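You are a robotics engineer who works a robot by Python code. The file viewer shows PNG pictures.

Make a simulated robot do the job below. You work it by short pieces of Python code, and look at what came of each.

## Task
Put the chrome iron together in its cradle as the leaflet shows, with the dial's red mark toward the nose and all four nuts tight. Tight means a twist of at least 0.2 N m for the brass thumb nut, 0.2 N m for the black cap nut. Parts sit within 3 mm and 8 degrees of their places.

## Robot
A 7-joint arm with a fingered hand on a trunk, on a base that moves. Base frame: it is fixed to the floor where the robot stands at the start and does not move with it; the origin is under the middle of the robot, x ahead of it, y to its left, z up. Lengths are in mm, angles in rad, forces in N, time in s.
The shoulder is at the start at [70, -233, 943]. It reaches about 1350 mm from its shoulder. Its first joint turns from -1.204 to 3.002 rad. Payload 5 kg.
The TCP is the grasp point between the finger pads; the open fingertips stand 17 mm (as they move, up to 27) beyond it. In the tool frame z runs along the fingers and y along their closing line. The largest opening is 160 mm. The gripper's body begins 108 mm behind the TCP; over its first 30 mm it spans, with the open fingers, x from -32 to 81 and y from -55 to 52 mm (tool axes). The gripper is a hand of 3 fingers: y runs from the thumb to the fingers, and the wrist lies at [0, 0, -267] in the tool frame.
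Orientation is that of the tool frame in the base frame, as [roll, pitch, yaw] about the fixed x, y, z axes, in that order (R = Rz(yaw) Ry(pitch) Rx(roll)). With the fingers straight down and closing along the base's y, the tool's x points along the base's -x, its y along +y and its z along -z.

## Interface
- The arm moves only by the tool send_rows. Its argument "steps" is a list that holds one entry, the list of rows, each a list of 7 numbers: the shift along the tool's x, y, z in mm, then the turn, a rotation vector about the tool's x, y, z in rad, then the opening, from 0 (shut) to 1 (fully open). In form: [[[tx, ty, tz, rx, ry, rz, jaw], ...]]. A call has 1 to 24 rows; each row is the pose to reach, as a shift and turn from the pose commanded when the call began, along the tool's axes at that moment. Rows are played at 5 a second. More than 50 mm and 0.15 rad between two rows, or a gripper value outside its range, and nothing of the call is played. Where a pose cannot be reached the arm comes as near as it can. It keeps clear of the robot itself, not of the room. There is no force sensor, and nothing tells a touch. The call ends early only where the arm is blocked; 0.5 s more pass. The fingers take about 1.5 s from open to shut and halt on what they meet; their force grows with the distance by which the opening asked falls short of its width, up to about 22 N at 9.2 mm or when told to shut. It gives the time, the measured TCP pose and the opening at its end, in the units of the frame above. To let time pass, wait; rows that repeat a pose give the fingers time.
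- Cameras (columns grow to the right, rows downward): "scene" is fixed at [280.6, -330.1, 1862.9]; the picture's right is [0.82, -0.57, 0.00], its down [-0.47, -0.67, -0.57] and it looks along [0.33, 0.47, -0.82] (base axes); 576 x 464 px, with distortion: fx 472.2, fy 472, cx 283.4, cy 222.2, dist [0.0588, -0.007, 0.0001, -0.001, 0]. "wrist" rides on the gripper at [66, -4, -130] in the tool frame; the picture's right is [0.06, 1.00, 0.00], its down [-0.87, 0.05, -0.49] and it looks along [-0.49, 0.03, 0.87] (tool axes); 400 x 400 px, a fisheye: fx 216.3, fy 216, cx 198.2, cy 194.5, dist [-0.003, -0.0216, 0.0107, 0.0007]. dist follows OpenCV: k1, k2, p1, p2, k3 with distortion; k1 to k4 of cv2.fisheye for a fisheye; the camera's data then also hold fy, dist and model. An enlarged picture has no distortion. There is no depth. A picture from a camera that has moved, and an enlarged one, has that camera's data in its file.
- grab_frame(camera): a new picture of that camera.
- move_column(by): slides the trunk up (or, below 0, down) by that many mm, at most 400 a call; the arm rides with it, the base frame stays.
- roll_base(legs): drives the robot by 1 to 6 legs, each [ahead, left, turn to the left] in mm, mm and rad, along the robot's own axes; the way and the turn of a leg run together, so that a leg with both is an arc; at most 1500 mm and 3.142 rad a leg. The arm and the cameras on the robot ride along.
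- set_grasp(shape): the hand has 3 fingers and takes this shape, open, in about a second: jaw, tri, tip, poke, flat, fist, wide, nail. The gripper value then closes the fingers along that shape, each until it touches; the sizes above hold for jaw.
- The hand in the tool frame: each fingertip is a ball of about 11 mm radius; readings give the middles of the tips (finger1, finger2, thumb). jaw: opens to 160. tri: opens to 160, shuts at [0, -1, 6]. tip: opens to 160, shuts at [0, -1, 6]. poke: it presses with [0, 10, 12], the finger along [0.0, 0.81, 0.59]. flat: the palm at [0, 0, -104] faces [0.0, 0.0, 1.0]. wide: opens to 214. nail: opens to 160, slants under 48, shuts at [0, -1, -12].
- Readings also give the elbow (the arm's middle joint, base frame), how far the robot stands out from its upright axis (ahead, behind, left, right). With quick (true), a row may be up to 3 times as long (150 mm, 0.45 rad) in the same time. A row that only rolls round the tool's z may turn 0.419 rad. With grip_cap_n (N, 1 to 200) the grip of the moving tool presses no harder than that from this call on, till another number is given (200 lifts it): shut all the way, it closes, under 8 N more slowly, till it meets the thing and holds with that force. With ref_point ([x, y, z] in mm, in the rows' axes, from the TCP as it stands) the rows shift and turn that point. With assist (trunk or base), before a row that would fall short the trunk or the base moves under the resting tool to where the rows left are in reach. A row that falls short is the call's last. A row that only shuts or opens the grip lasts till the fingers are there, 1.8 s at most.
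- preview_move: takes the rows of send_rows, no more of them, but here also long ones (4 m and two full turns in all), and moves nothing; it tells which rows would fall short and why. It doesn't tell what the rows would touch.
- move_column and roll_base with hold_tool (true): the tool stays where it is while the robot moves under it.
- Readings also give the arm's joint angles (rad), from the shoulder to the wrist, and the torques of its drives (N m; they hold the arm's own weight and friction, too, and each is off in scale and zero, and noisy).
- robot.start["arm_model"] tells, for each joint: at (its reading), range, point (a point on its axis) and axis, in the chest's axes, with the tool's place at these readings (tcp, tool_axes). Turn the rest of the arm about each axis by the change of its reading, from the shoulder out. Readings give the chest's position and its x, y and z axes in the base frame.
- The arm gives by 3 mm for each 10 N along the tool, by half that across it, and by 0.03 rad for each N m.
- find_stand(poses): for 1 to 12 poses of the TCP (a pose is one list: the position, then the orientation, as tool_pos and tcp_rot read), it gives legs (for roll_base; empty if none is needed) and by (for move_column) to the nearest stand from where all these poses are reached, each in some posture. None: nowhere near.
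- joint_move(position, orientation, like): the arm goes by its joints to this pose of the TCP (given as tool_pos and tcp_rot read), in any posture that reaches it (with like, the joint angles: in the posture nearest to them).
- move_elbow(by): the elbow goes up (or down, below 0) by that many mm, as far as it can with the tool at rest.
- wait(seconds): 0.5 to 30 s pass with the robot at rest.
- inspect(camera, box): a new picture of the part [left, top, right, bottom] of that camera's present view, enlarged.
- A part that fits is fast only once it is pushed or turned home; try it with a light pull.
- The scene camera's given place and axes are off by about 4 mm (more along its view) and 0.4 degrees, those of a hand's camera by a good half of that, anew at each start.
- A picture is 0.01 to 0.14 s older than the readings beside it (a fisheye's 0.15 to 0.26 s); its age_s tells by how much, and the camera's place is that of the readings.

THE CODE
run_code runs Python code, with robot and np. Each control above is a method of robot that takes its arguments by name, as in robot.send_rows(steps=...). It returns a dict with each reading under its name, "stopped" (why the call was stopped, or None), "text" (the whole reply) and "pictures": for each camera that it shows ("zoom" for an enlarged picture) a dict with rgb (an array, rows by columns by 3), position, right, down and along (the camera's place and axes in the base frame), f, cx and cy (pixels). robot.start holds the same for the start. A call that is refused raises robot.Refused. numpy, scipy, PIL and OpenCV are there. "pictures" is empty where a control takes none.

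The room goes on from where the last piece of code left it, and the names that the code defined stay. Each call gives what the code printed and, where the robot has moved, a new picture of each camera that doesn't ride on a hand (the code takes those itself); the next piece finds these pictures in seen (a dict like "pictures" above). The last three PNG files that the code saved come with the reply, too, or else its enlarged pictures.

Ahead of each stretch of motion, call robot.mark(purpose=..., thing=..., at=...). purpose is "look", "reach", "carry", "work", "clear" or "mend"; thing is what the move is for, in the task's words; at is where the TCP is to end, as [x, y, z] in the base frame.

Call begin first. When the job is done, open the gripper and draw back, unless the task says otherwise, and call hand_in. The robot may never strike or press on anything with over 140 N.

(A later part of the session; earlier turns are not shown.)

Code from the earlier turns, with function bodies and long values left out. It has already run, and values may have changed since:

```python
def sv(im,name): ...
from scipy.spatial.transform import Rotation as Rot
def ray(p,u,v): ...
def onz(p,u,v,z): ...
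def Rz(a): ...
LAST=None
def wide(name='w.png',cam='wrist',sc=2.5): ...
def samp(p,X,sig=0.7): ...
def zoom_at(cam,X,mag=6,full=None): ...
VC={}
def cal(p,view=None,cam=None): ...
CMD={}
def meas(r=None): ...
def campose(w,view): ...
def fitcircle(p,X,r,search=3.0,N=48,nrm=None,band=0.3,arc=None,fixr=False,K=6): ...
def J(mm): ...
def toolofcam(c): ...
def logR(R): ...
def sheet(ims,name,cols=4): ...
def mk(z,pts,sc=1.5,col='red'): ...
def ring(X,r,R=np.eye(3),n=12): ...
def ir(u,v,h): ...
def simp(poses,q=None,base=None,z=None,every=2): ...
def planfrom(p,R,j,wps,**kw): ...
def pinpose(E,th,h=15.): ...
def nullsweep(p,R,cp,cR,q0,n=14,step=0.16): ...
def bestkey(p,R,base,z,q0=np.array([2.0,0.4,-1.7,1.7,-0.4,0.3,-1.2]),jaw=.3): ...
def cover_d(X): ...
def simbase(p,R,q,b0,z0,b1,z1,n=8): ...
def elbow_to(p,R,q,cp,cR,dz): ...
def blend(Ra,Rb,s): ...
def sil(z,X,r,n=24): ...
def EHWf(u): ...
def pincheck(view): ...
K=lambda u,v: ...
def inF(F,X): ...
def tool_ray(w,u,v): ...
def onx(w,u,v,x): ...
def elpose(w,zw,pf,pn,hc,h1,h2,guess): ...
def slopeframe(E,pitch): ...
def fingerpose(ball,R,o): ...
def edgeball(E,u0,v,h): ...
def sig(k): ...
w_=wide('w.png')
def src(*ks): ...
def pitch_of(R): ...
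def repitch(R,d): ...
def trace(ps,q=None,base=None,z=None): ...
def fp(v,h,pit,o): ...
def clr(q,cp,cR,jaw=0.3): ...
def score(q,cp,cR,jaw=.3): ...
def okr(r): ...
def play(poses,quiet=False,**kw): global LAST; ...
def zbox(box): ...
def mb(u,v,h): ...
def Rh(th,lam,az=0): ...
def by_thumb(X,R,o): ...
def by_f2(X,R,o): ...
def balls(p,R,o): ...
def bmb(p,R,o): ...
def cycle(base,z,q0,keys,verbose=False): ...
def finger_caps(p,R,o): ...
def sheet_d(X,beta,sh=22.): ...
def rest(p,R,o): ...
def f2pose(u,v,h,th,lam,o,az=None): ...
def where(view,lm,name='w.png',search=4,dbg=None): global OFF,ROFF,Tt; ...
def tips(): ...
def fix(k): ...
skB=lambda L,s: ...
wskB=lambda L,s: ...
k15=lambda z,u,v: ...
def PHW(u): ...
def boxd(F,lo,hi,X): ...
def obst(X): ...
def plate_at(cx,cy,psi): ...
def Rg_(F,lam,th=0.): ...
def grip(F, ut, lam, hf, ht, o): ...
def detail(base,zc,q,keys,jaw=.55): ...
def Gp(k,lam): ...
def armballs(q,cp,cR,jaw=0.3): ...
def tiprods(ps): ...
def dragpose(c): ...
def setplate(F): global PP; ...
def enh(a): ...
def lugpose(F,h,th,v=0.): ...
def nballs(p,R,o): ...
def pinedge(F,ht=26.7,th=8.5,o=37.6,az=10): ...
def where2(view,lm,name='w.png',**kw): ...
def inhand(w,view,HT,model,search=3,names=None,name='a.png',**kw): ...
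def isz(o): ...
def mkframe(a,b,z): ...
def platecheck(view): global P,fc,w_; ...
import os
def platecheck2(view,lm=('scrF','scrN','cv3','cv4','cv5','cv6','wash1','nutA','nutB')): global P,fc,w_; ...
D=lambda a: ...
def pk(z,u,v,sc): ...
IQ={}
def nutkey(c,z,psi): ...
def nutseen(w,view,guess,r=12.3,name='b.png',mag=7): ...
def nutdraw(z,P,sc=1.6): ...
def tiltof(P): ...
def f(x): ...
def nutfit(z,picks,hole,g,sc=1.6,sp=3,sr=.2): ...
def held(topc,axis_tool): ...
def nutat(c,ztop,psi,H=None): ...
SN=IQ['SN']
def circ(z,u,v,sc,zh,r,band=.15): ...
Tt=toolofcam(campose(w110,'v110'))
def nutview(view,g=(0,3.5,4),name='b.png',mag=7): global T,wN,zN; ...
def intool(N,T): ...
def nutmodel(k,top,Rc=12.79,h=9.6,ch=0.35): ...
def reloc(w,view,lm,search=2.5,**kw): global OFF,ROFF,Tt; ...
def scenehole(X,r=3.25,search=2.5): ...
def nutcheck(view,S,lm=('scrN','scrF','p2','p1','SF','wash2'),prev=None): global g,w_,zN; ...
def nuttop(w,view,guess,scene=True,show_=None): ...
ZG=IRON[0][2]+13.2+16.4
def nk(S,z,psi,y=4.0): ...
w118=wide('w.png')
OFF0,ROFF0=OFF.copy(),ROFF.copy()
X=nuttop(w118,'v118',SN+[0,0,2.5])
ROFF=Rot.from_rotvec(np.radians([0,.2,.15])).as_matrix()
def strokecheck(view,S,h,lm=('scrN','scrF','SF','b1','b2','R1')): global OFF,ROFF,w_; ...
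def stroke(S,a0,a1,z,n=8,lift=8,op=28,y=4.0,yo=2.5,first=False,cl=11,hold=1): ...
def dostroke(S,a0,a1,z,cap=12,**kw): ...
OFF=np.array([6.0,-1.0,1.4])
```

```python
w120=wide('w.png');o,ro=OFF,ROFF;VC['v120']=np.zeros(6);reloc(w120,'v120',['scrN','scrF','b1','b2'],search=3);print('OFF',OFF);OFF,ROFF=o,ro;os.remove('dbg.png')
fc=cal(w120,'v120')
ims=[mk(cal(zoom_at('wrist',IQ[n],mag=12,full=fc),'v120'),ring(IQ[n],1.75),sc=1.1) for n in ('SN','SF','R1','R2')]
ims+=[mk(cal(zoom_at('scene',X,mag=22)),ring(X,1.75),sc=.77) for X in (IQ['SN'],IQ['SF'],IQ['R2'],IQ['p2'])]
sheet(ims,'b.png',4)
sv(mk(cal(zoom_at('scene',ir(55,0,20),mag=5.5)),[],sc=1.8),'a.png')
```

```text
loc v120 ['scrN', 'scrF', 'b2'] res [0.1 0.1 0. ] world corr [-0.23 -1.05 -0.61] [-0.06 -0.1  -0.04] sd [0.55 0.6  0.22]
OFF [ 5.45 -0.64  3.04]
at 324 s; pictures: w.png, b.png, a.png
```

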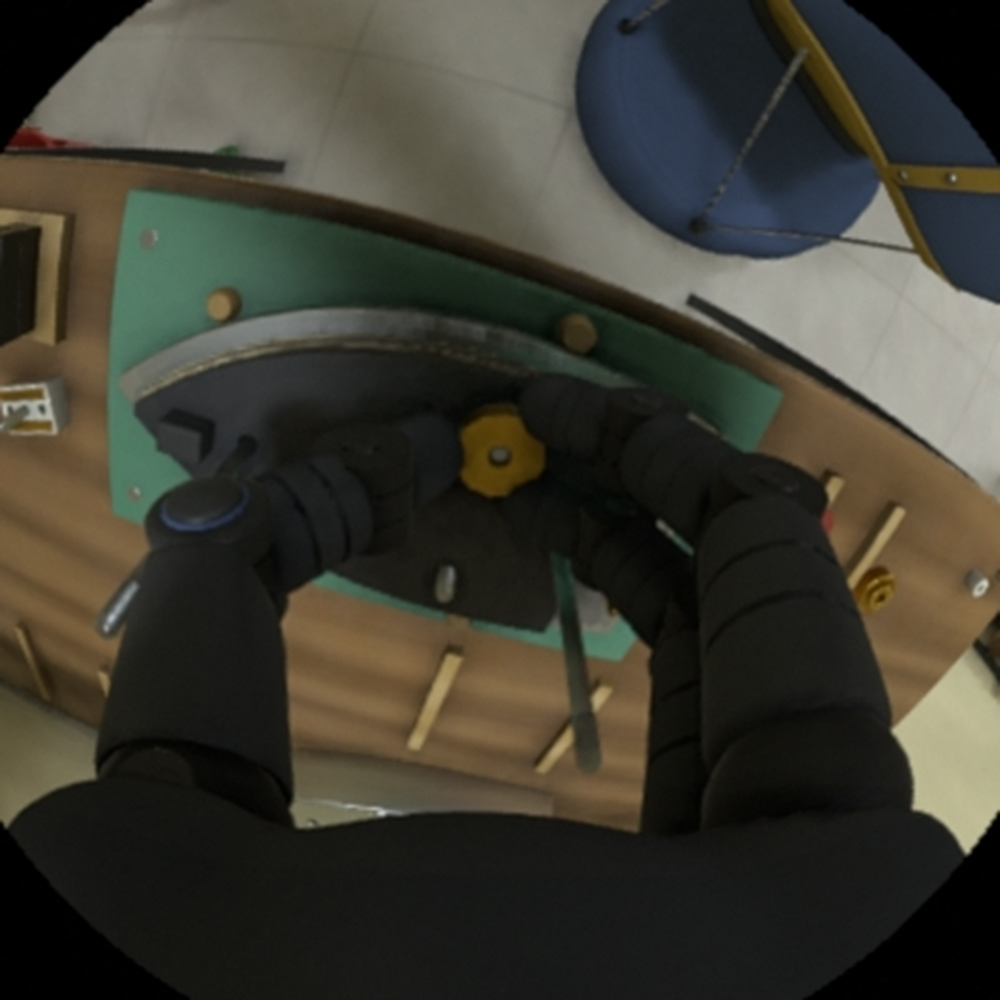

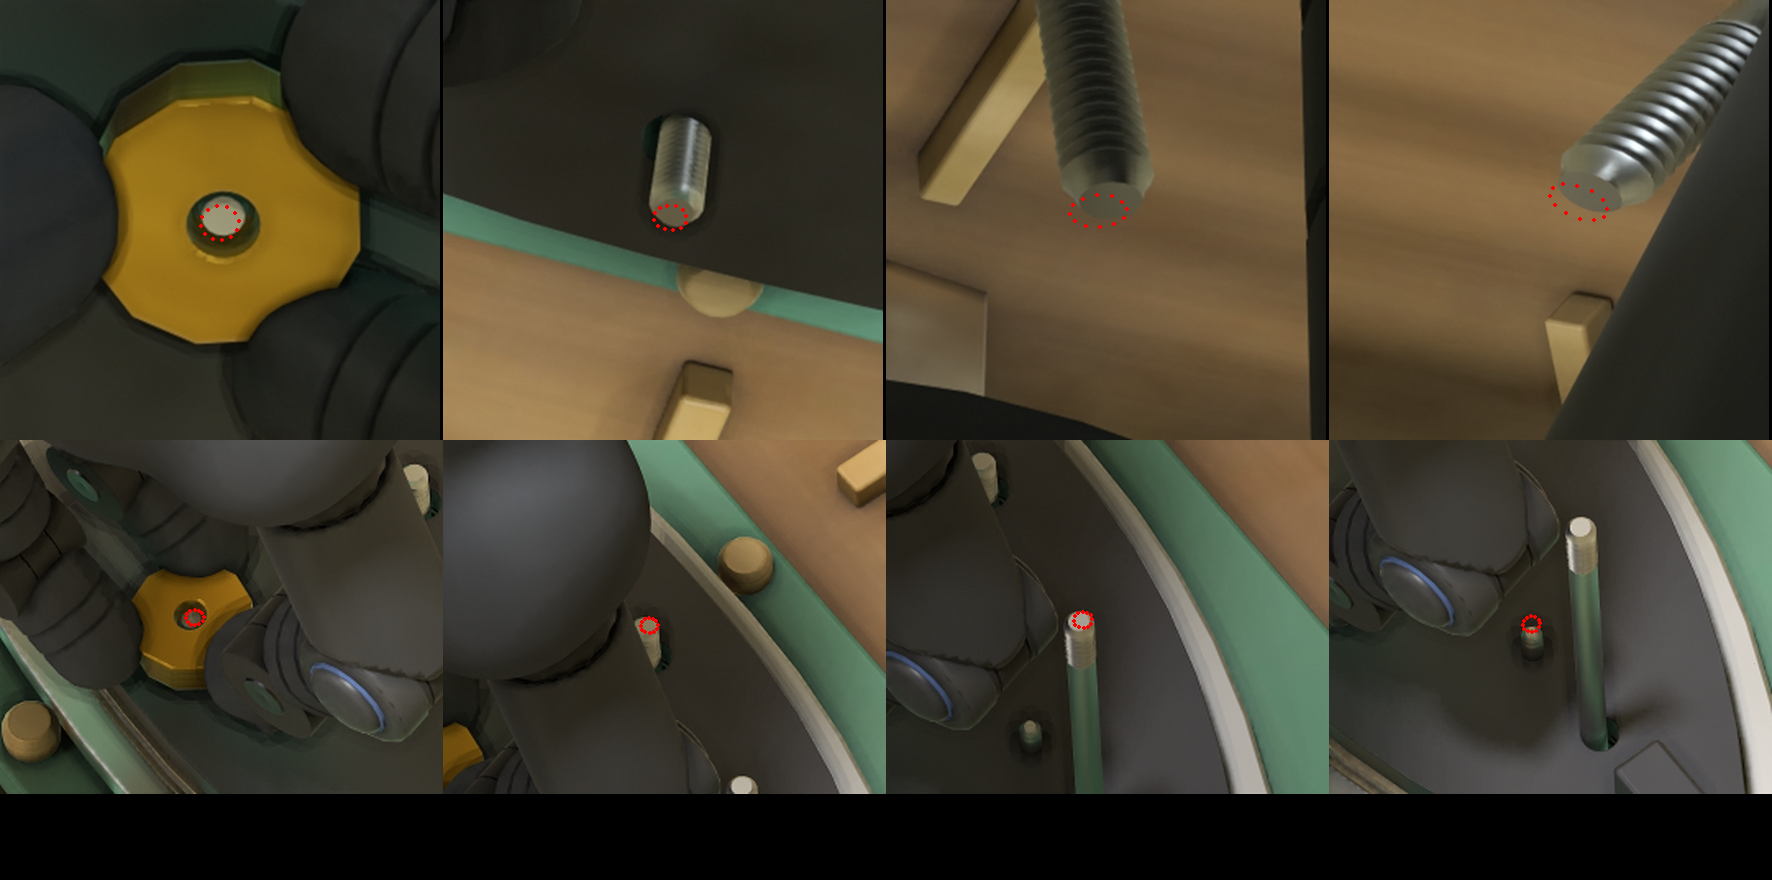

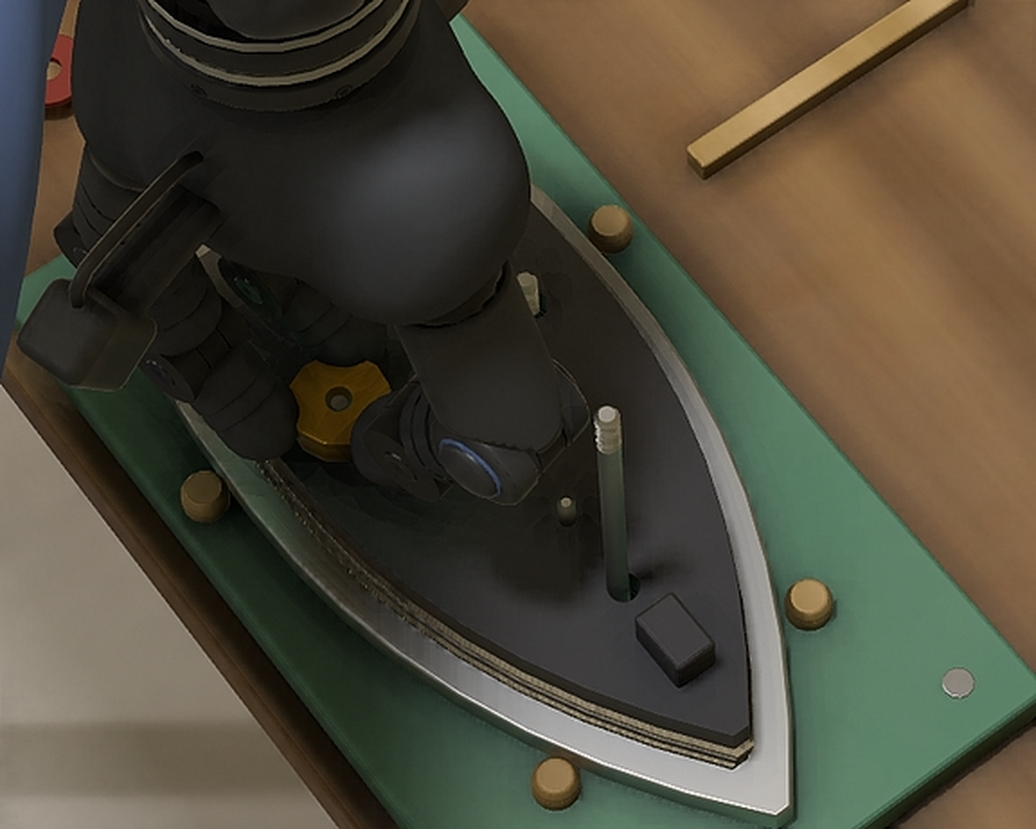

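```python
def phase(view,S,mag=7):
    """world azimuth of the 12-gon's corners, from its outline"""
    w=wide('w.png');os.remove('w.png');VC[view]=np.zeros(6);T=toolofcam(campose(w,view));X=T[0]+T[1]@[0,4.5,4.2]
    z=cal(zoom_at('wrist',X,mag=mag,full=cal(w,view)),view);f=fitcircle(z,X,3.35,search=3,band=.2);C=onz(z,*f['uv'],X[2])
    psi=np.degrees(np.arctan2(T[1][1,0],T[1][0,0]));best=[]
    for ph in np.arange(0,30,.5):
      for Rc in (12.6,12.8,13.0):
        a=np.radians(psi+np.r_[np.linspace(-15,55,30),np.linspace(140,185,20),np.linspace(-100,-78,10)]);rr=Rc*np.cos(np.radians(15))/np.cos((a-np.radians(ph))%np.radians(30)-np.radians(15))
        Dv=np.stack([np.cos(a),np.sin(a),0*a],1);A=samp(z,C+Dv*(rr+.13)[:,None]);B=samp(z,C+Dv*(rr-.13)[:,None]);best.append((np.log(3+np.linalg.norm(A-B,axis=-1)).mean(),ph))
    ph=max(best)[1];print('psi %.1f world phase %.1f in hand %.1f'%(psi,ph,(ph-psi)%30),'nut in tool',T[1].T@(C-T[0]),'tq7',LAST['joint torques'][6],LAST['fingertips'])
    return nutdraw(z,(C,Rz(np.radians(ph))),1.5)
OFF=np.array([5.8,-0.9,-0.2]);SNc=SN+[-.4,.3,0];ZG=851.0
I0=phase('t',SNc)
ps=stroke(SNc,-76,-162,ZG,cl=8)[:11];ps+=[ps[-1]]*2
play(ps,quiet=True,quick=True,grip_cap_n=200);I1=phase('t',SNc)
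ps=[nk(SNc,ZG,a)+(J(8),) for a in (-81,-89,-97,-105,-113,-118,-118,-118)]
play(ps);I2=phase('t',SNc)
sheet([I0,I1,I2],'b.png',3)
```

```text
psi -161.9 world phase 10.5 in hand 22.4 nut in tool [0.14 3.8  4.2 ] tq7 -0.03 [[15.0, 18.0, 5.4], [-14.3, 13.7, 6.0], [0.2, -16.6, 4.4]]
psi -76.2 world phase 9.5 in hand 25.7 nut in tool [-0.24  4.19  4.2 ] tq7 -0.1 [[15.7, 15.5, 6.2], [-14.9, 17.0, 6.2], [0.0, -17.4, 3.9]]
t 329.1 pos [503.6, 171.5, 851.6] rot [3.141, 0.002, -2.066] open 15.3 stopped None
  q [ 2.53  0.46 -1.92  2.26 -1.08  0.72  0.27] elbow [195.1, -137.4, 1318.7] base [77.7, 437.4, -0.497] chest z 899.4 shelf: 228.0 163.0 163.0
  err [ 5.74 -0.25  0.4 ] [ 0.12  0.18 -0.22] {'shelf': 117, 'wall': 293, 'rods': 30, 'table': 92, 'back': 300, 'cover': 204}
psi -118.5 world phase 27.0 in hand 25.5 nut in tool [-0.07  3.88  4.2 ] tq7 -0.16 [[15.7, 15.5, 6.2], [-14.9, 17.0, 6.2], [0.0, -17.4, 3.9]]
at 329 s; pictures: scene, b.png
```

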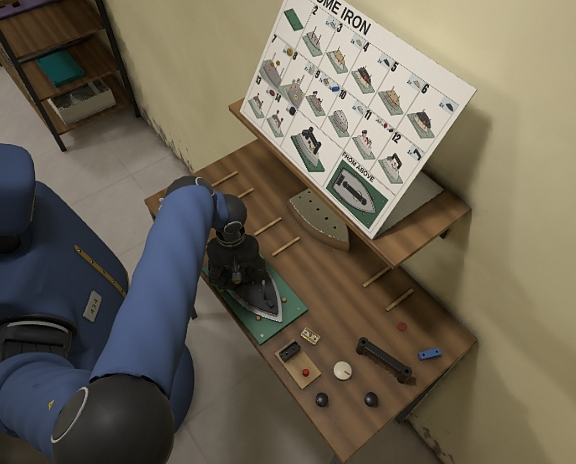

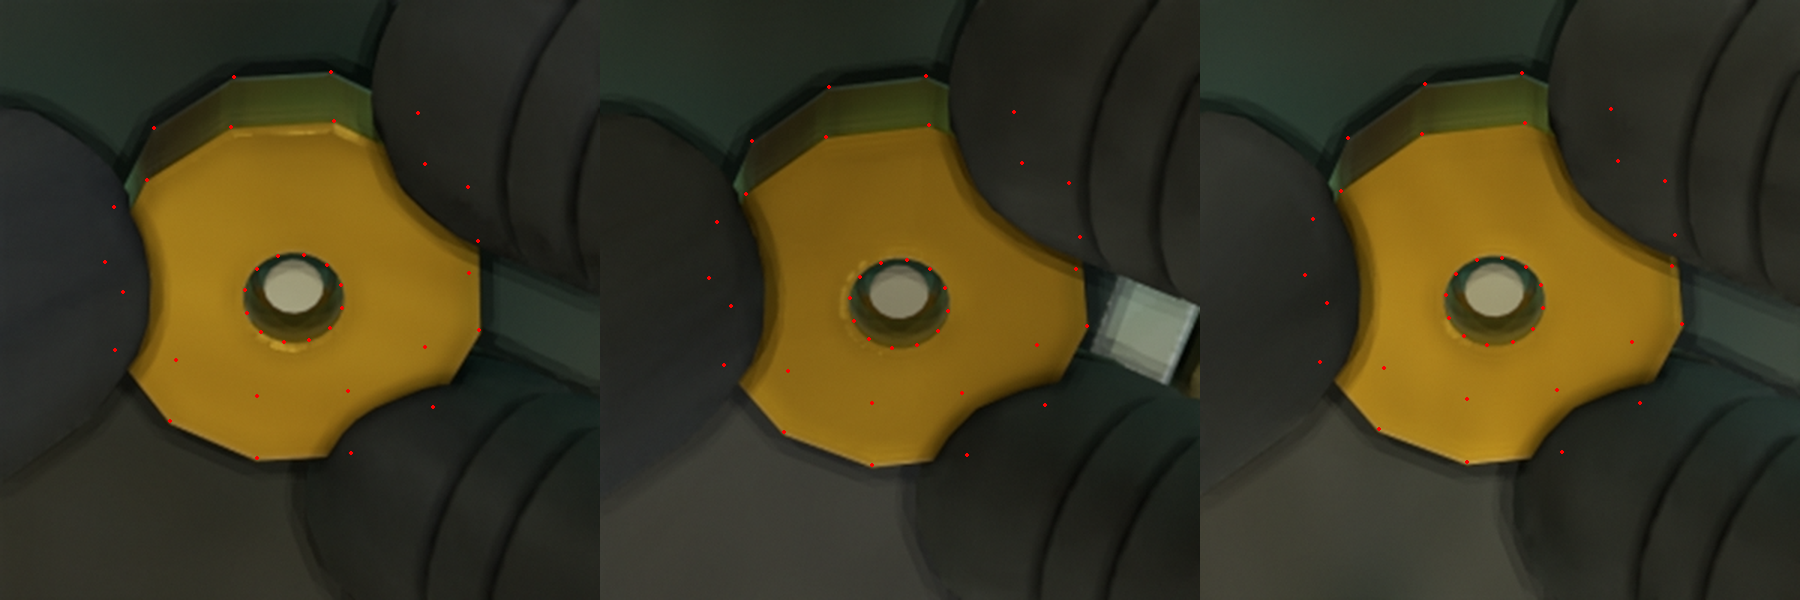

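```python
PH={}
def phase2(S):
    w=wide('w.png');os.remove('w.png');view='t';VC[view]=np.zeros(6);T=toolofcam(campose(w,view));X=T[0]+T[1]@[0,4.3,4.2]
    z=cal(zoom_at('wrist',X,mag=7,full=cal(w,view)),view);f=fitcircle(z,X,3.35,search=3,band=.2);C=onz(z,*f['uv'],X[2])
    psi=np.degrees(np.arctan2(T[1][1,0],T[1][0,0]));best=[]
    for ph in np.arange(0,30,.5):
      for Rc in (12.6,12.8,13.0):
        a=np.radians(psi+np.r_[np.linspace(-15,55,30),np.linspace(140,185,20),np.linspace(-100,-78,10)]);rr=Rc*np.cos(np.radians(15))/np.cos((a-np.radians(ph))%np.radians(30)-np.radians(15))
        Dv=np.stack([np.cos(a),np.sin(a),0*a],1);A=samp(z,C+Dv*(rr+.13)[:,None]);B=samp(z,C+Dv*(rr-.13)[:,None]);best.append((np.log(3+np.linalg.norm(A-B,axis=-1)).mean(),ph))
    ph=max(best)[1]
    f2=fitcircle(z,C-[0,0,1.2],1.85,search=.8,band=.15);o,d=ray(z,*f2['uv']);s=((C[:2]-o[:2])@d[:2])/(d[:2]@d[:2]);dep=C[2]-(o+s*d)[2]
    return ph,psi,dep,nutdraw(z,(C,Rz(np.radians(ph))),1.2)
play([nk(SNc,ZG,a)+(J(8),) for a in (-123,-131,-139,-147,-155,-162,-162,-162)],quiet=True)
ph,psi,dep,I=phase2(SNc);ims=[I];print('in hand',(ph-psi)%30,'stud depth %.2f'%dep,'tq7',LAST['joint torques'][6])
def turnon(S,a0,a1,z,nmax,ph,**kw):
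    global ims
    for i in range(nmax):
        r=dostroke(S,a0,a1,z,cap=200,cl=8,hold=2,**kw);ph2,psi,dep,I=phase2(S);ims.append(I)
        lag=(ph2-(ph+a1-a0)+8)%30-8;ph=ph2;print('   lag %.1f stud depth %.2f'%(lag,dep))
        if lag>6 or r['joint torques'][6]>-0.02: break
    return ph
if LAST['joint torques'][6]<-0.02 and abs((ph-psi)%30-25.5)<3: ph=turnon(SNc,-76,-162,ZG,4,ph)
sheet(ims,'b.png',4)
```

```text
in hand 25.363592424994778 stud depth 1.60 tq7 -0.18
t 336.2 err [ 5.44 -1.62  1.6 ] [-0.03  0.01 -0.4 ] open 15.3 [[14.2, 17.4, 4.5], [-14.6, 16.2, 6.6], [0.1, -17.2, 4.8]] tq7 -0.17
   lag -2.0 stud depth 1.35
t 342.1 err [ 6.24 -2.12  0.8 ] [-0.2  -0.04 -0.06] open 10.7 [[15.3, 14.1, 5.1], [-14.4, 14.4, 5.0], [-0.7, -15.0, 3.9]] tq7 -0.17
   lag -4.0 stud depth 1.13
t 347.7 err [ 7.24 -0.92  1.4 ] [-0.2  -0.04  0.12] open 14.6 [[15.3, 17.4, 5.5], [-15.2, 17.2, 5.8], [0.2, -16.2, 3.3]] tq7 -0.23
   lag -6.5 stud depth 0.85
t 353.1 err [ 6.74 -0.52  1.7 ] [-0.2   0.14 -0.17] open 16.4 [[15.3, 15.4, 4.8], [-14.7, 15.6, 5.0], [0.1, -16.7, 2.5]] tq7 -0.13
   lag -2.0 stud depth 0.63
at 353 s; pictures: scene, b.png
```

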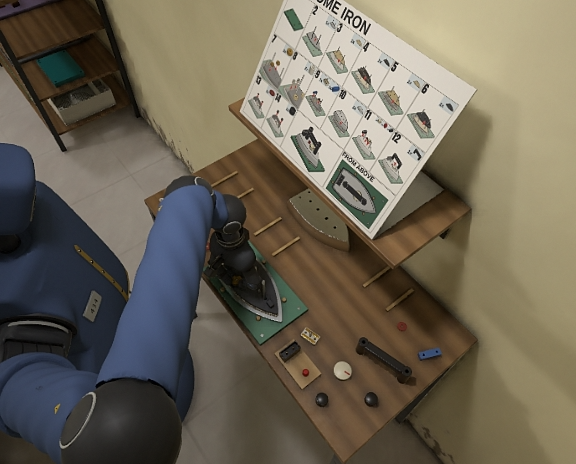

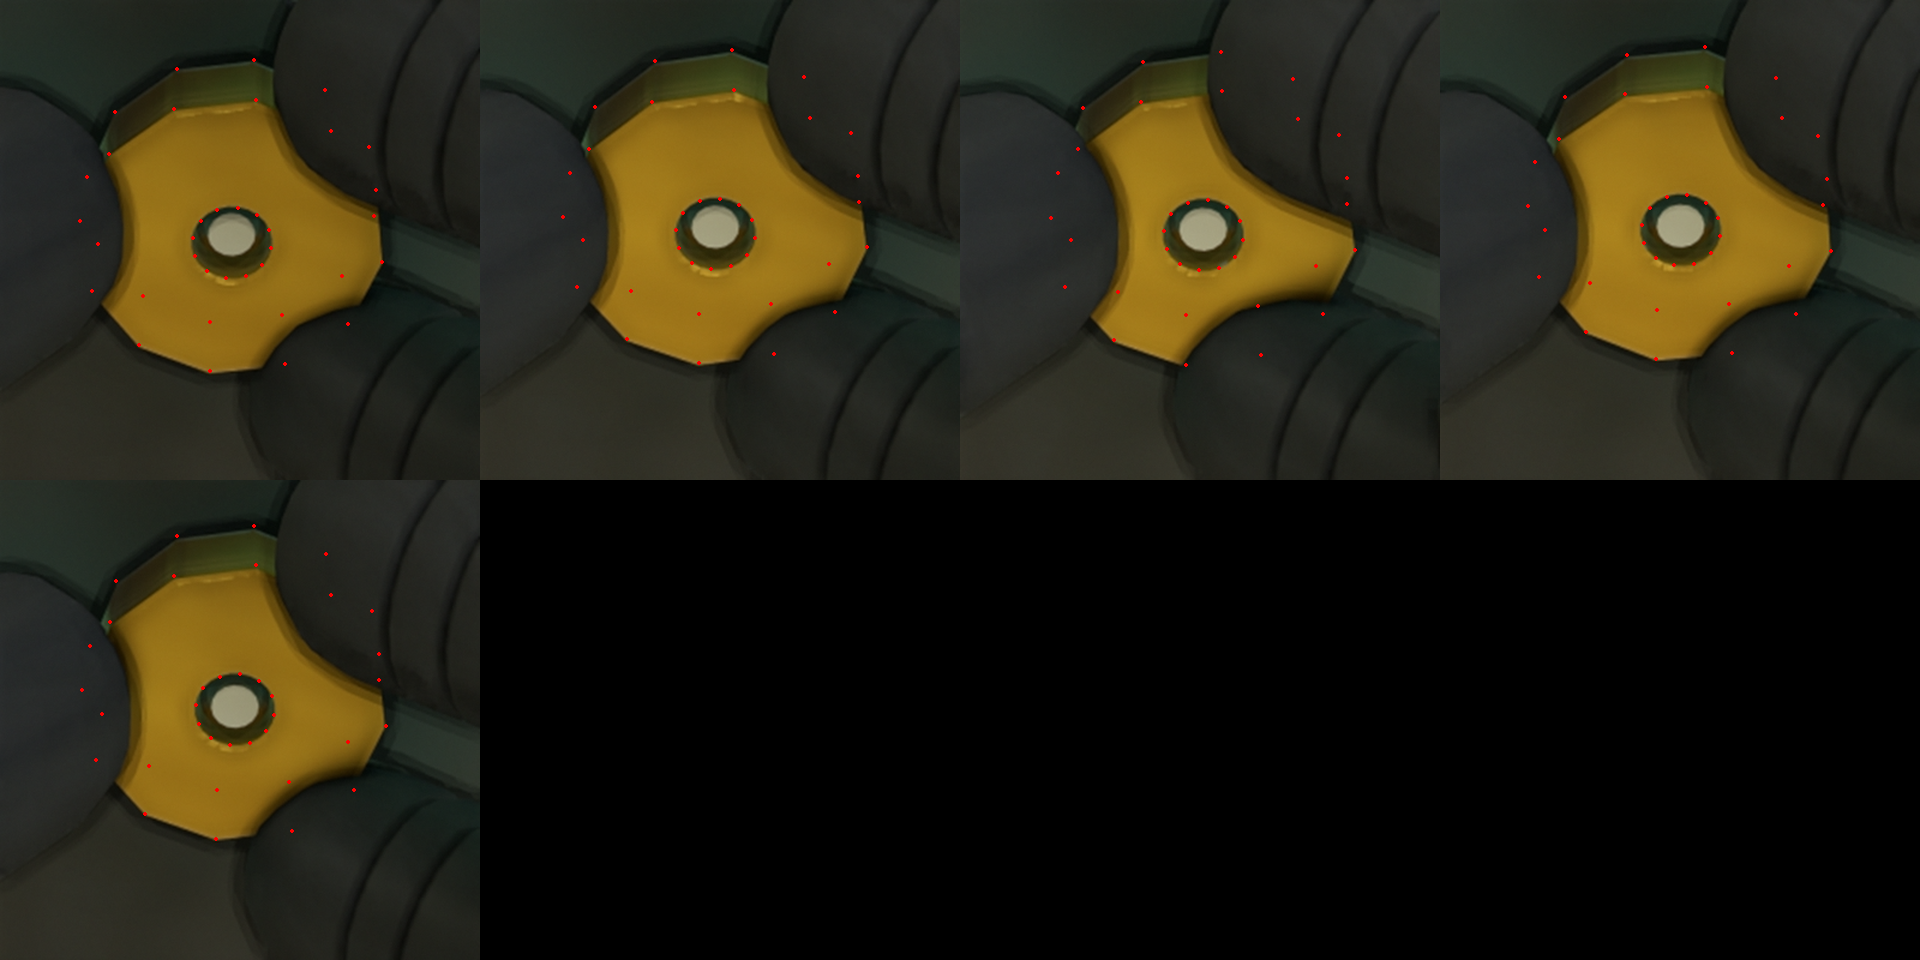

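```python
ims=[];ZG=850.5
ph=turnon(SNc,-76,-162,ZG,4,ph)
sheet(ims,'b.png',4)
```

```text
t 358.3 err [ 5.84 -1.12  1.5 ] [-0.09 -0.19 -0.4 ] open 14.4 [[15.3, 15.4, 4.8], [-15.3, 14.5, 5.9], [-0.7, -16.9, 4.2]] tq7 -0.16
   lag -5.5 stud depth 0.34
t 363.9 err [ 5.84 -1.52  1.5 ] [-0.18 -0.1  -0.11] open 13.7 [[15.0, 13.9, 5.3], [-15.1, 15.7, 4.9], [0.0, -16.4, 4.1]] tq7 -0.22
   lag -5.0 stud depth 0.07
t 369.1 err [ 6.34 -1.12  1.7 ] [ 0.26 -0.14 -0.05] open 13.1 [[15.4, 15.3, 4.9], [-14.6, 14.3, 5.2], [0.0, -16.4, 4.1]] tq7 -0.17
   lag -8.0 stud depth -0.13
t 374.9 err [ 5.94 -1.32  2.1 ] [ 0.14 -0.12 -0.11] open 15.3 [[15.4, 15.3, 4.9], [-14.7, 14.7, 5.5], [0.7, -16.0, 2.7]] tq7 -0.25
   lag -1.0 stud depth -0.38
at 375 s; pictures: scene, b.png
```

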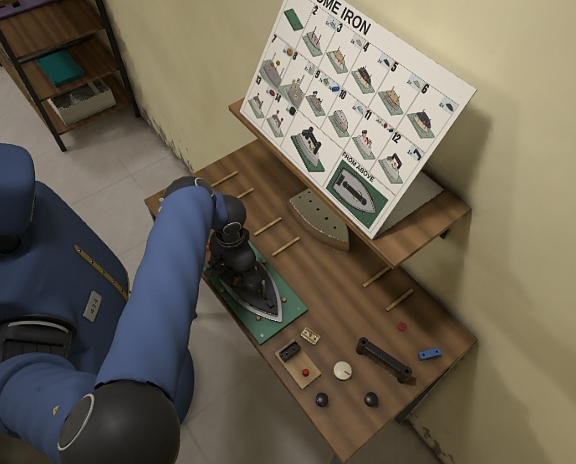

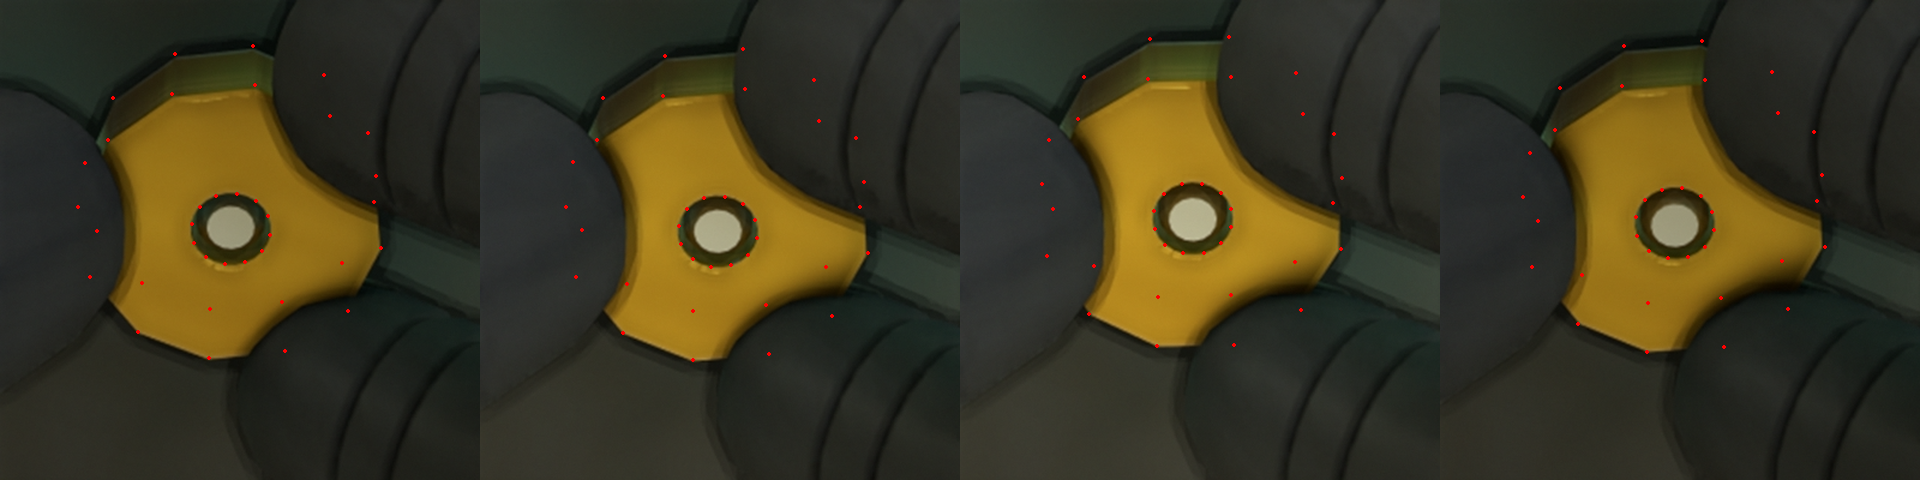

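```python
ims=[];ZG=850.0
ph=turnon(SNc,-76,-162,ZG,4,ph)
sheet(ims,'b.png',4)
```

```text
t 380.6 err [ 5.24 -0.22  4.3 ] [-0.05 -0.12 -0.28] open 9.4 [[14.5, 12.7, 6.4], [-13.7, 13.4, 5.8], [0.2, -10.4, 2.2]] tq7 -0.11
   lag 6.5 stud depth -0.60
at 381 s; pictures: scene, b.png
```

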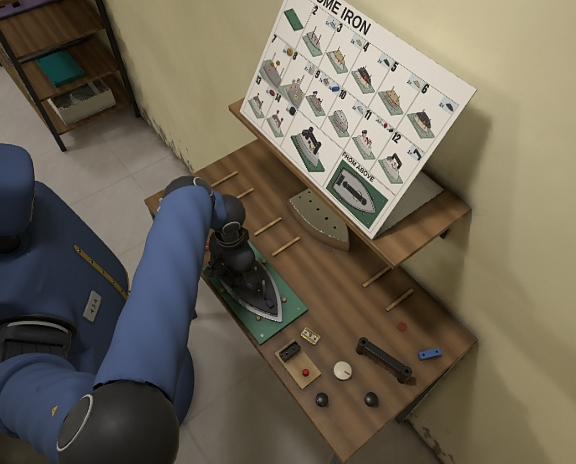

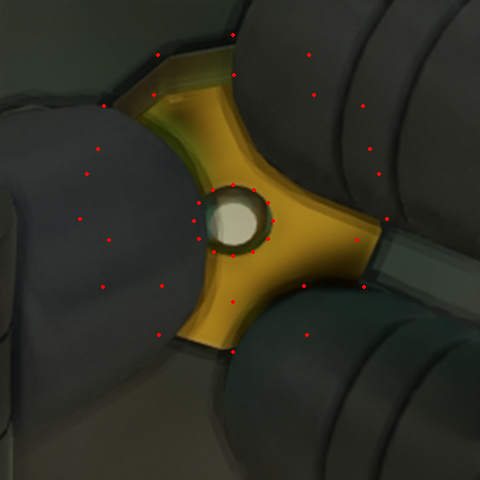

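```python
ZG=848.2
def regrip(S,a0,a1,z,cl=9):
    ps=stroke(S,a0,a1,z,cl=cl)[:11];ps+=[ps[-1]]*2;play(ps,quiet=True,quick=True,grip_cap_n=200)
def rd(S):
    ph,psi,dep,I=phase2(S);ims.append(I);p,R=meas()
    print('psi %.1f phase %.1f in hand %.1f depth %.2f tq7 %.2f'%(psi,ph,(ph-psi)%30,dep,LAST['joint torques'][6]),'z',p[2],'yawerr %.2f'%np.degrees(logR(R@CMD['R'].T))[2],LAST['fingertips']);return (ph-psi)%30
def part(S,a,b,z,cl=9,st=6):
    n=int(np.ceil(abs(b-a)/st));play([nk(S,z,x)+(J(cl),) for x in list(np.linspace(a,b,n+1)[1:])+[b,b]],quiet=True)
ims=[];regrip(SNc,-76,-162,ZG);h0=rd(SNc)
part(SNc,-76,-96,ZG);h1=rd(SNc)
sheet(ims,'b.png',4)
```

```text
psi -76.0 phase 9.0 in hand 25.0 depth -0.64 tq7 -0.13 z 851.4 yawerr 0.12 [[15.0, 13.3, 4.4], [-15.1, 14.6, 4.6], [0.0, -12.7, 2.0]]
psi -95.8 phase 16.0 in hand 21.8 depth -0.71 tq7 -0.22 z 851.6 yawerr 0.35 [[14.4, 14.2, 6.2], [-14.4, 12.5, 5.8], [0.2, -13.7, 2.7]]
at 386 s; pictures: scene, b.png
```

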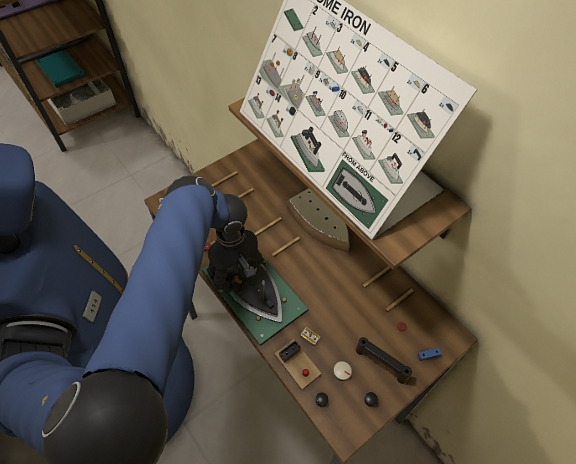

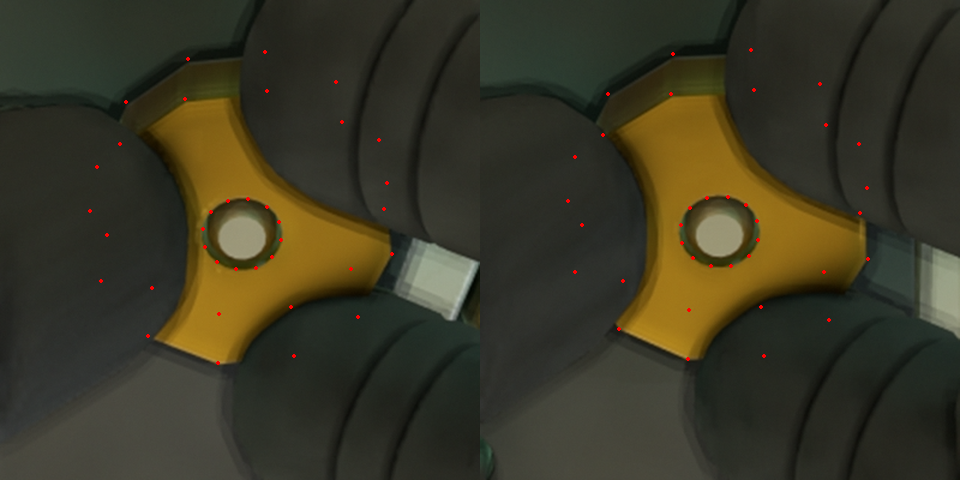

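```python
ims=[];part(SNc,-96,-130,ZG,st=8);h2=rd(SNc)
if LAST['joint torques'][6]<0: part(SNc,-130,-162,ZG,st=8);h3=rd(SNc)
sheet(ims,'b.png',4)
sv(mk(cal(zoom_at('scene',SN-[0,0,5],mag=22)),[],sc=1.6),'a.png')
```

```text
psi -130.1 phase 12.5 in hand 22.6 depth -0.79 tq7 -0.29 z 851.4 yawerr 0.03 [[14.4, 14.2, 6.2], [-14.8, 14.2, 6.0], [-0.1, -14.8, 4.3]]
psi -162.2 phase 12.0 in hand 24.2 depth -0.88 tq7 -0.09 z 851.5 yawerr 0.00 [[14.4, 14.2, 6.2], [-14.8, 14.2, 6.0], [-0.1, -14.8, 4.3]]
at 389 s; pictures: scene, b.png, a.png
```

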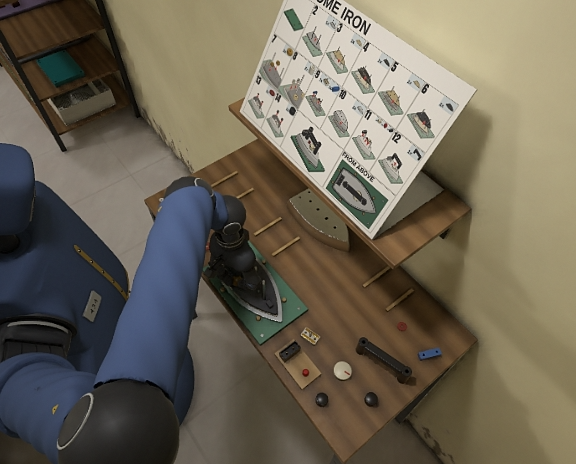

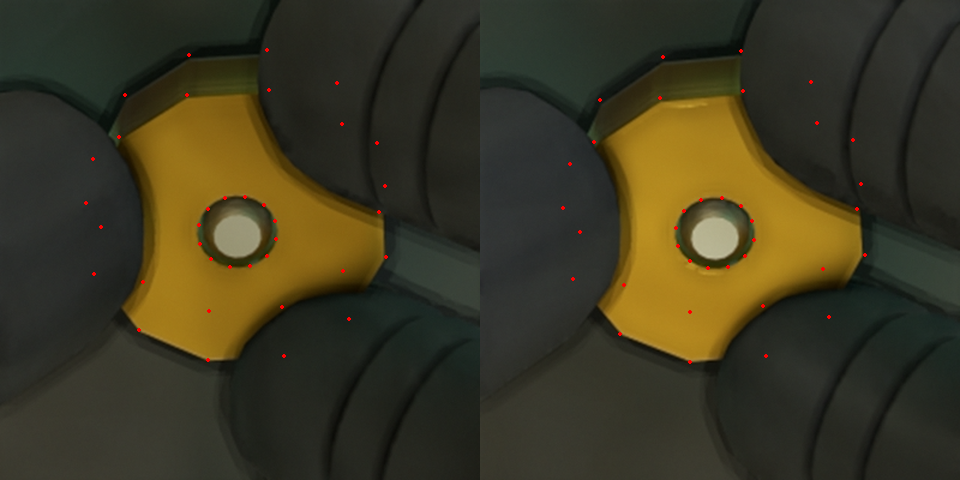

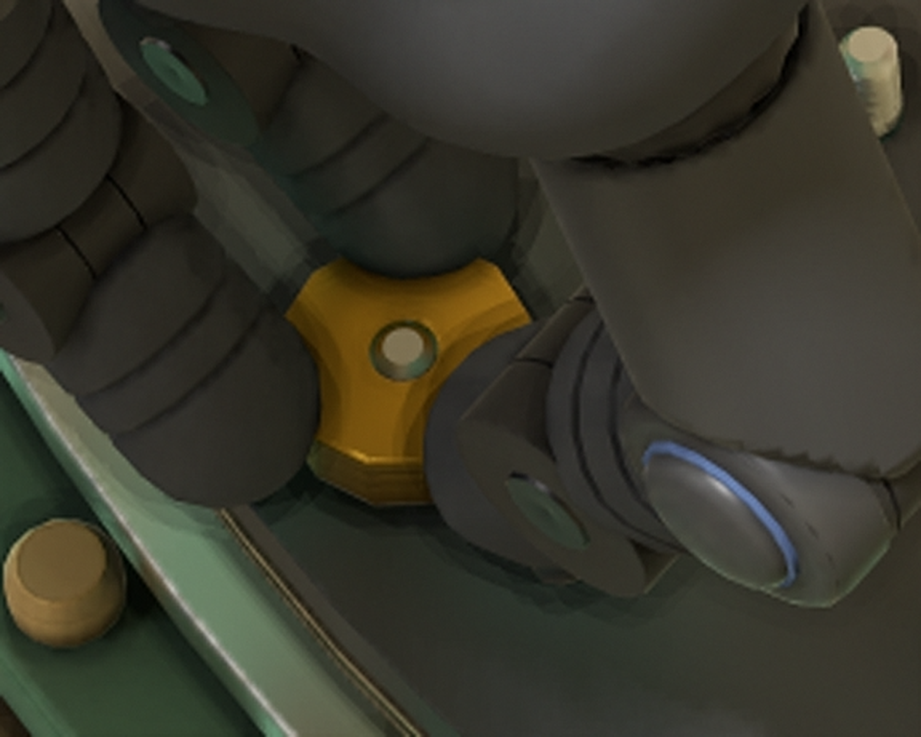

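```python
def turnon(S,a0,a1,z,nmax,ph,cl=9,**kw):
    global ims
    for i in range(nmax):
        r=dostroke(S,a0,a1,z,cap=200,cl=cl,hold=2,**kw);ph2,psi,dep2,I=phase2(S);ims.append(I)
        lag=(ph2-(ph+a1-a0)+10)%30-10;ph=ph2;print('   lag %.1f stud depth %.2f'%(lag,dep2))
        if lag>7 or r['joint torques'][6]>0.02 or (i and dep-dep2<.15): break
        dep=dep2
    return ph
ims=[];ph=turnon(SNc,-76,-162,ZG,3,12.)
sheet(ims,'b.png',4)
```

```text
t 394.8 err [ 6.84 -2.42  2.3 ] [ 0.19 -0.1   0.35] open 16.3 [[14.6, 15.4, 4.6], [-14.7, 16.3, 4.2], [0.3, -16.7, 3.8]] tq7 -0.01
   lag 4.5 stud depth -1.07
t 399.9 err [ 5.64 -2.32  2.9 ] [-0.23 -0.12 -0.34] open 10.6 [[15.2, 15.8, 5.9], [-15.3, 14.2, 5.0], [0.3, -16.9, 4.2]] tq7 -0.12
   lag 16.5 stud depth -1.19
at 400 s; pictures: scene, b.png
```

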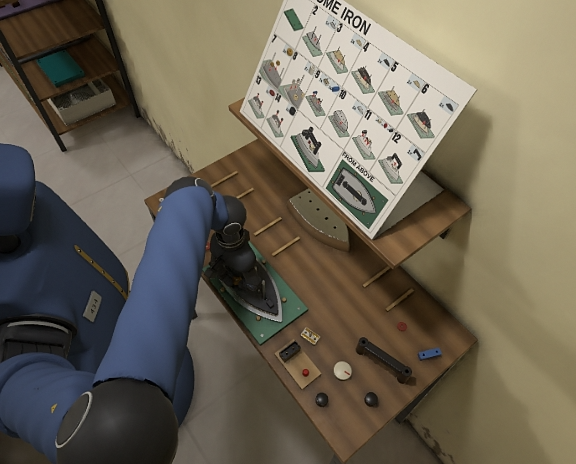

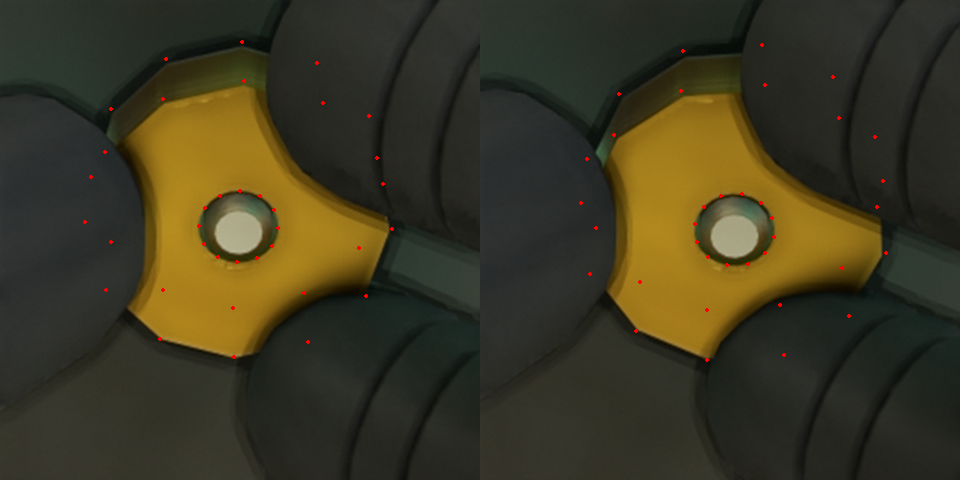

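```python
ims=[];regrip(SNc,-76,-162,ZG,cl=4);h0=rd(SNc)
a=-76
for d in (10,12,14):
    part(SNc,a,a-d,ZG,cl=4,st=5);a-=d;rd(SNc);print('   ',LAST['joint torques'])
sheet(ims,'b.png',4)
```

```text
psi -76.1 phase 7.0 in hand 23.1 depth -1.12 tq7 -0.14 z 850.2 yawerr 0.06 [[15.2, 13.5, 4.9], [-15.1, 15.4, 4.4], [0.1, -10.2, 1.6]]
psi -85.5 phase 24.0 in hand 19.5 depth -1.09 tq7 0.13 z 854.0 yawerr 0.66 [[15.1, 14.7, 7.3], [-15.1, 17.0, 5.6], [0.2, -4.6, -1.0]]
    [25.76, -6.44, 9.58, -4.83, 0.73, 2.67, 0.13]
psi -97.5 phase 13.0 in hand 20.5 depth 0.73 tq7 0.19 z 853.5 yawerr 0.75 [[15.1, 14.7, 7.3], [-15.1, 17.0, 5.6], [0.2, -4.6, -1.0]]
    [26.95, -6.72, 10.4, -4.76, 0.83, 2.62, 0.19]
psi -111.5 phase 27.5 in hand 19.0 depth -1.18 tq7 0.07 z 853.5 yawerr 0.65 [[15.1, 14.7, 7.3], [-15.1, 17.0, 5.6], [0.2, -4.6, -1.0]]
    [26.33, -5.85, 10.08, -5.9, 0.83, 2.78, 0.07]
at 409 s; pictures: scene, b.png
```

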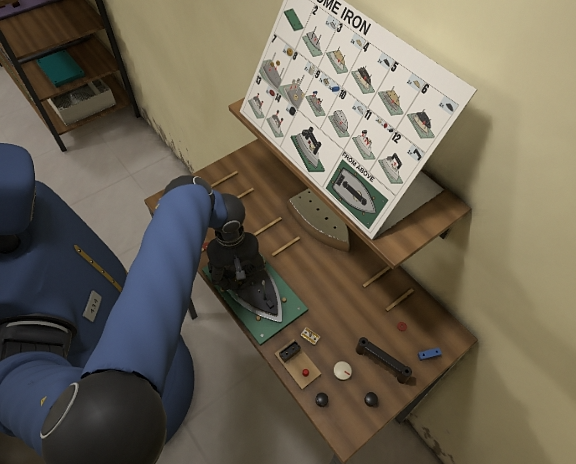

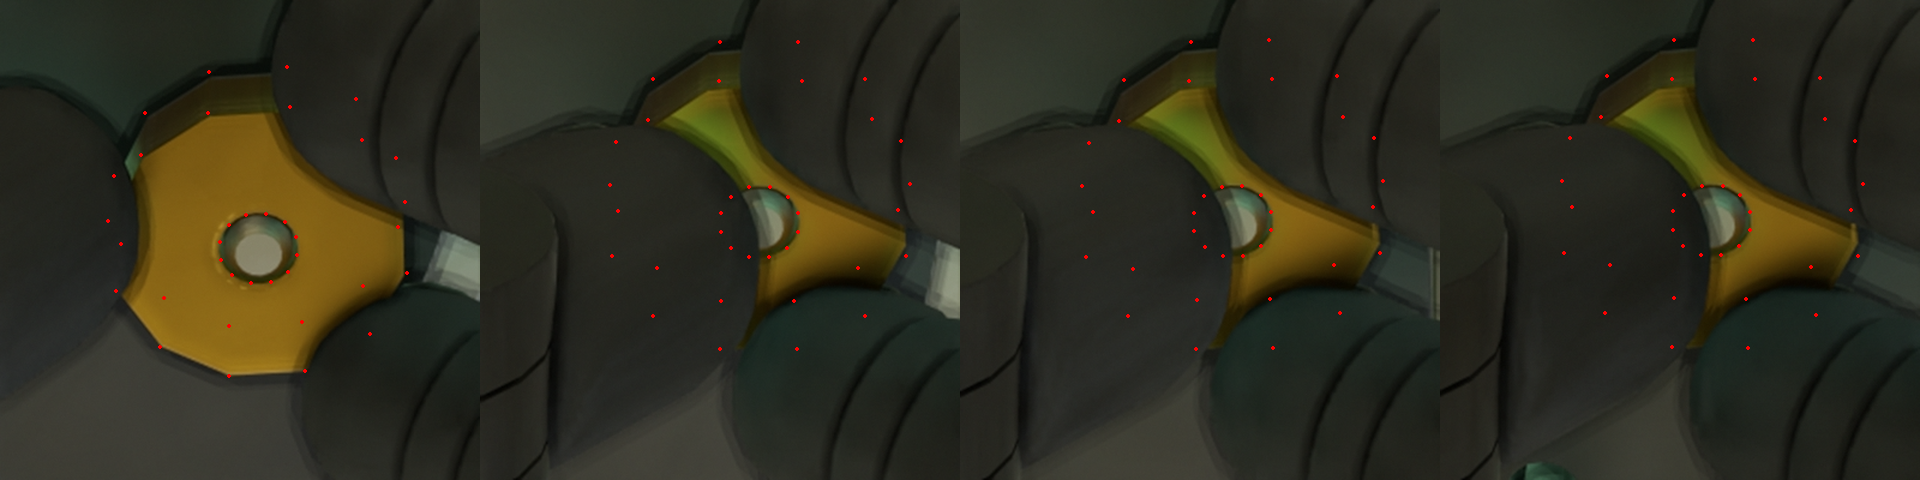

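```python
ims=[]
for d in (16,16):
    part(SNc,a,a-d,ZG,cl=4,st=6);a-=d;rd(SNc);print('   ',LAST['joint torques'])
sheet(ims,'b.png',4)
sv(mk(cal(zoom_at('scene',SN-[0,0,5],mag=16)),[],sc=1.6),'a.png')
```

```text
psi -127.3 phase 29.5 in hand 6.8 depth -1.14 tq7 0.25 z 853.2 yawerr 0.89 [[15.1, 14.7, 7.3], [-15.1, 17.0, 5.6], [0.2, -4.6, -1.0]]
    [25.26, -6.44, 11.54, -4.18, 2.09, 3.16, 0.25]
psi -143.5 phase 27.5 in hand 21.0 depth -1.14 tq7 0.07 z 853.3 yawerr 0.68 [[15.1, 14.7, 7.3], [-15.1, 17.0, 5.6], [-0.3, -5.4, -1.3]]
    [25.84, -6.31, 10.04, -5.51, 1.55, 2.03, 0.07]
at 412 s; pictures: scene, b.png, a.png
```

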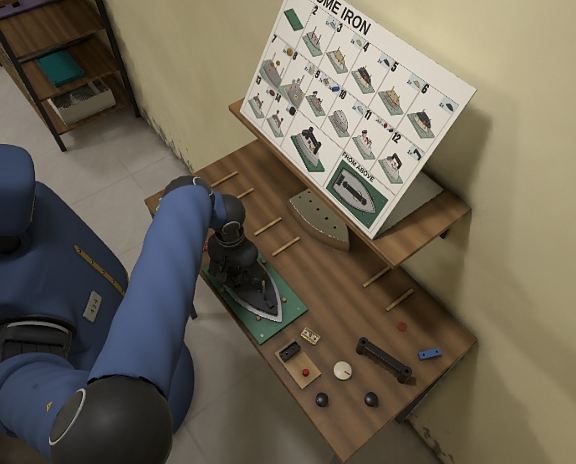

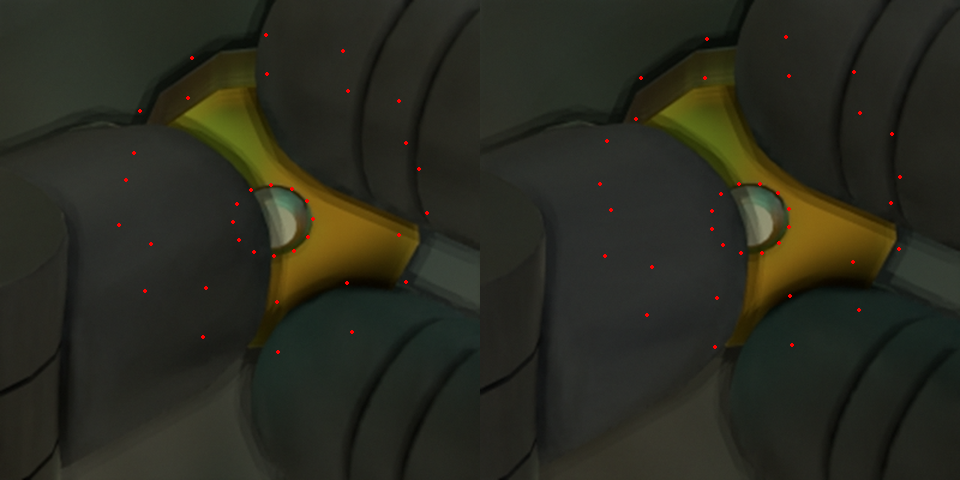

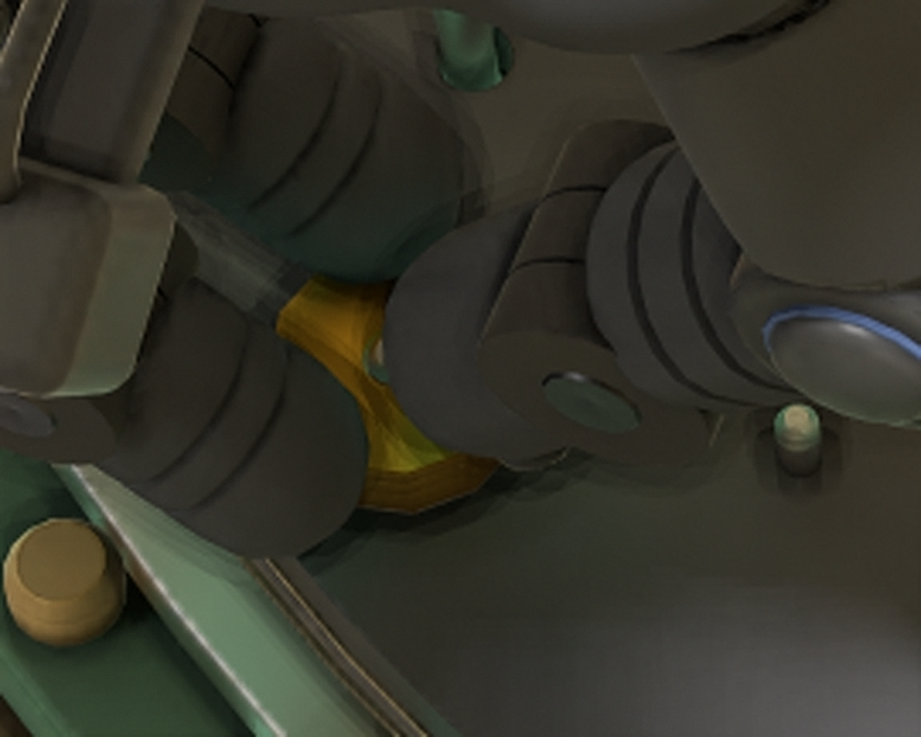

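```python
ims=[]
part(SNc,a,-161,ZG,cl=4,st=6);a=-161;rd(SNc);print('   ',LAST['joint torques'])
play([nk(SNc,ZG+1,a)+(J(16),),nk(SNc,ZG+2,a,3)+(J(27),)]+[nk(SNc,ZG+3,a,2.5)+(J(28),)]*3,quiet=True);rd(SNc);print('   ',LAST['joint torques'])
sheet(ims,'b.png',4)
sv(mk(cal(zoom_at('scene',SN-[0,0,5],mag=22)),[],sc=1.6),'a.png')
```

```text
psi -160.6 phase 11.0 in hand 21.6 depth -1.17 tq7 0.25 z 854.3 yawerr 0.66 [[14.9, 14.8, 7.0], [-15.0, 16.0, 5.5], [-0.3, -5.4, -1.3]]
    [24.92, -7.6, 11.45, -6.78, 3.09, 1.44, 0.25]
psi -161.3 phase 19.0 in hand 0.3 depth -1.30 tq7 -0.14 z 852.8 yawerr -0.19 [[15.8, 24.3, 6.3], [-14.6, 24.3, 6.0], [-0.7, -27.0, 4.7]]
    [31.93, -3.06, 12.9, -12.28, 0.07, 0.03, -0.14]
at 414 s; pictures: scene, b.png, a.png
```

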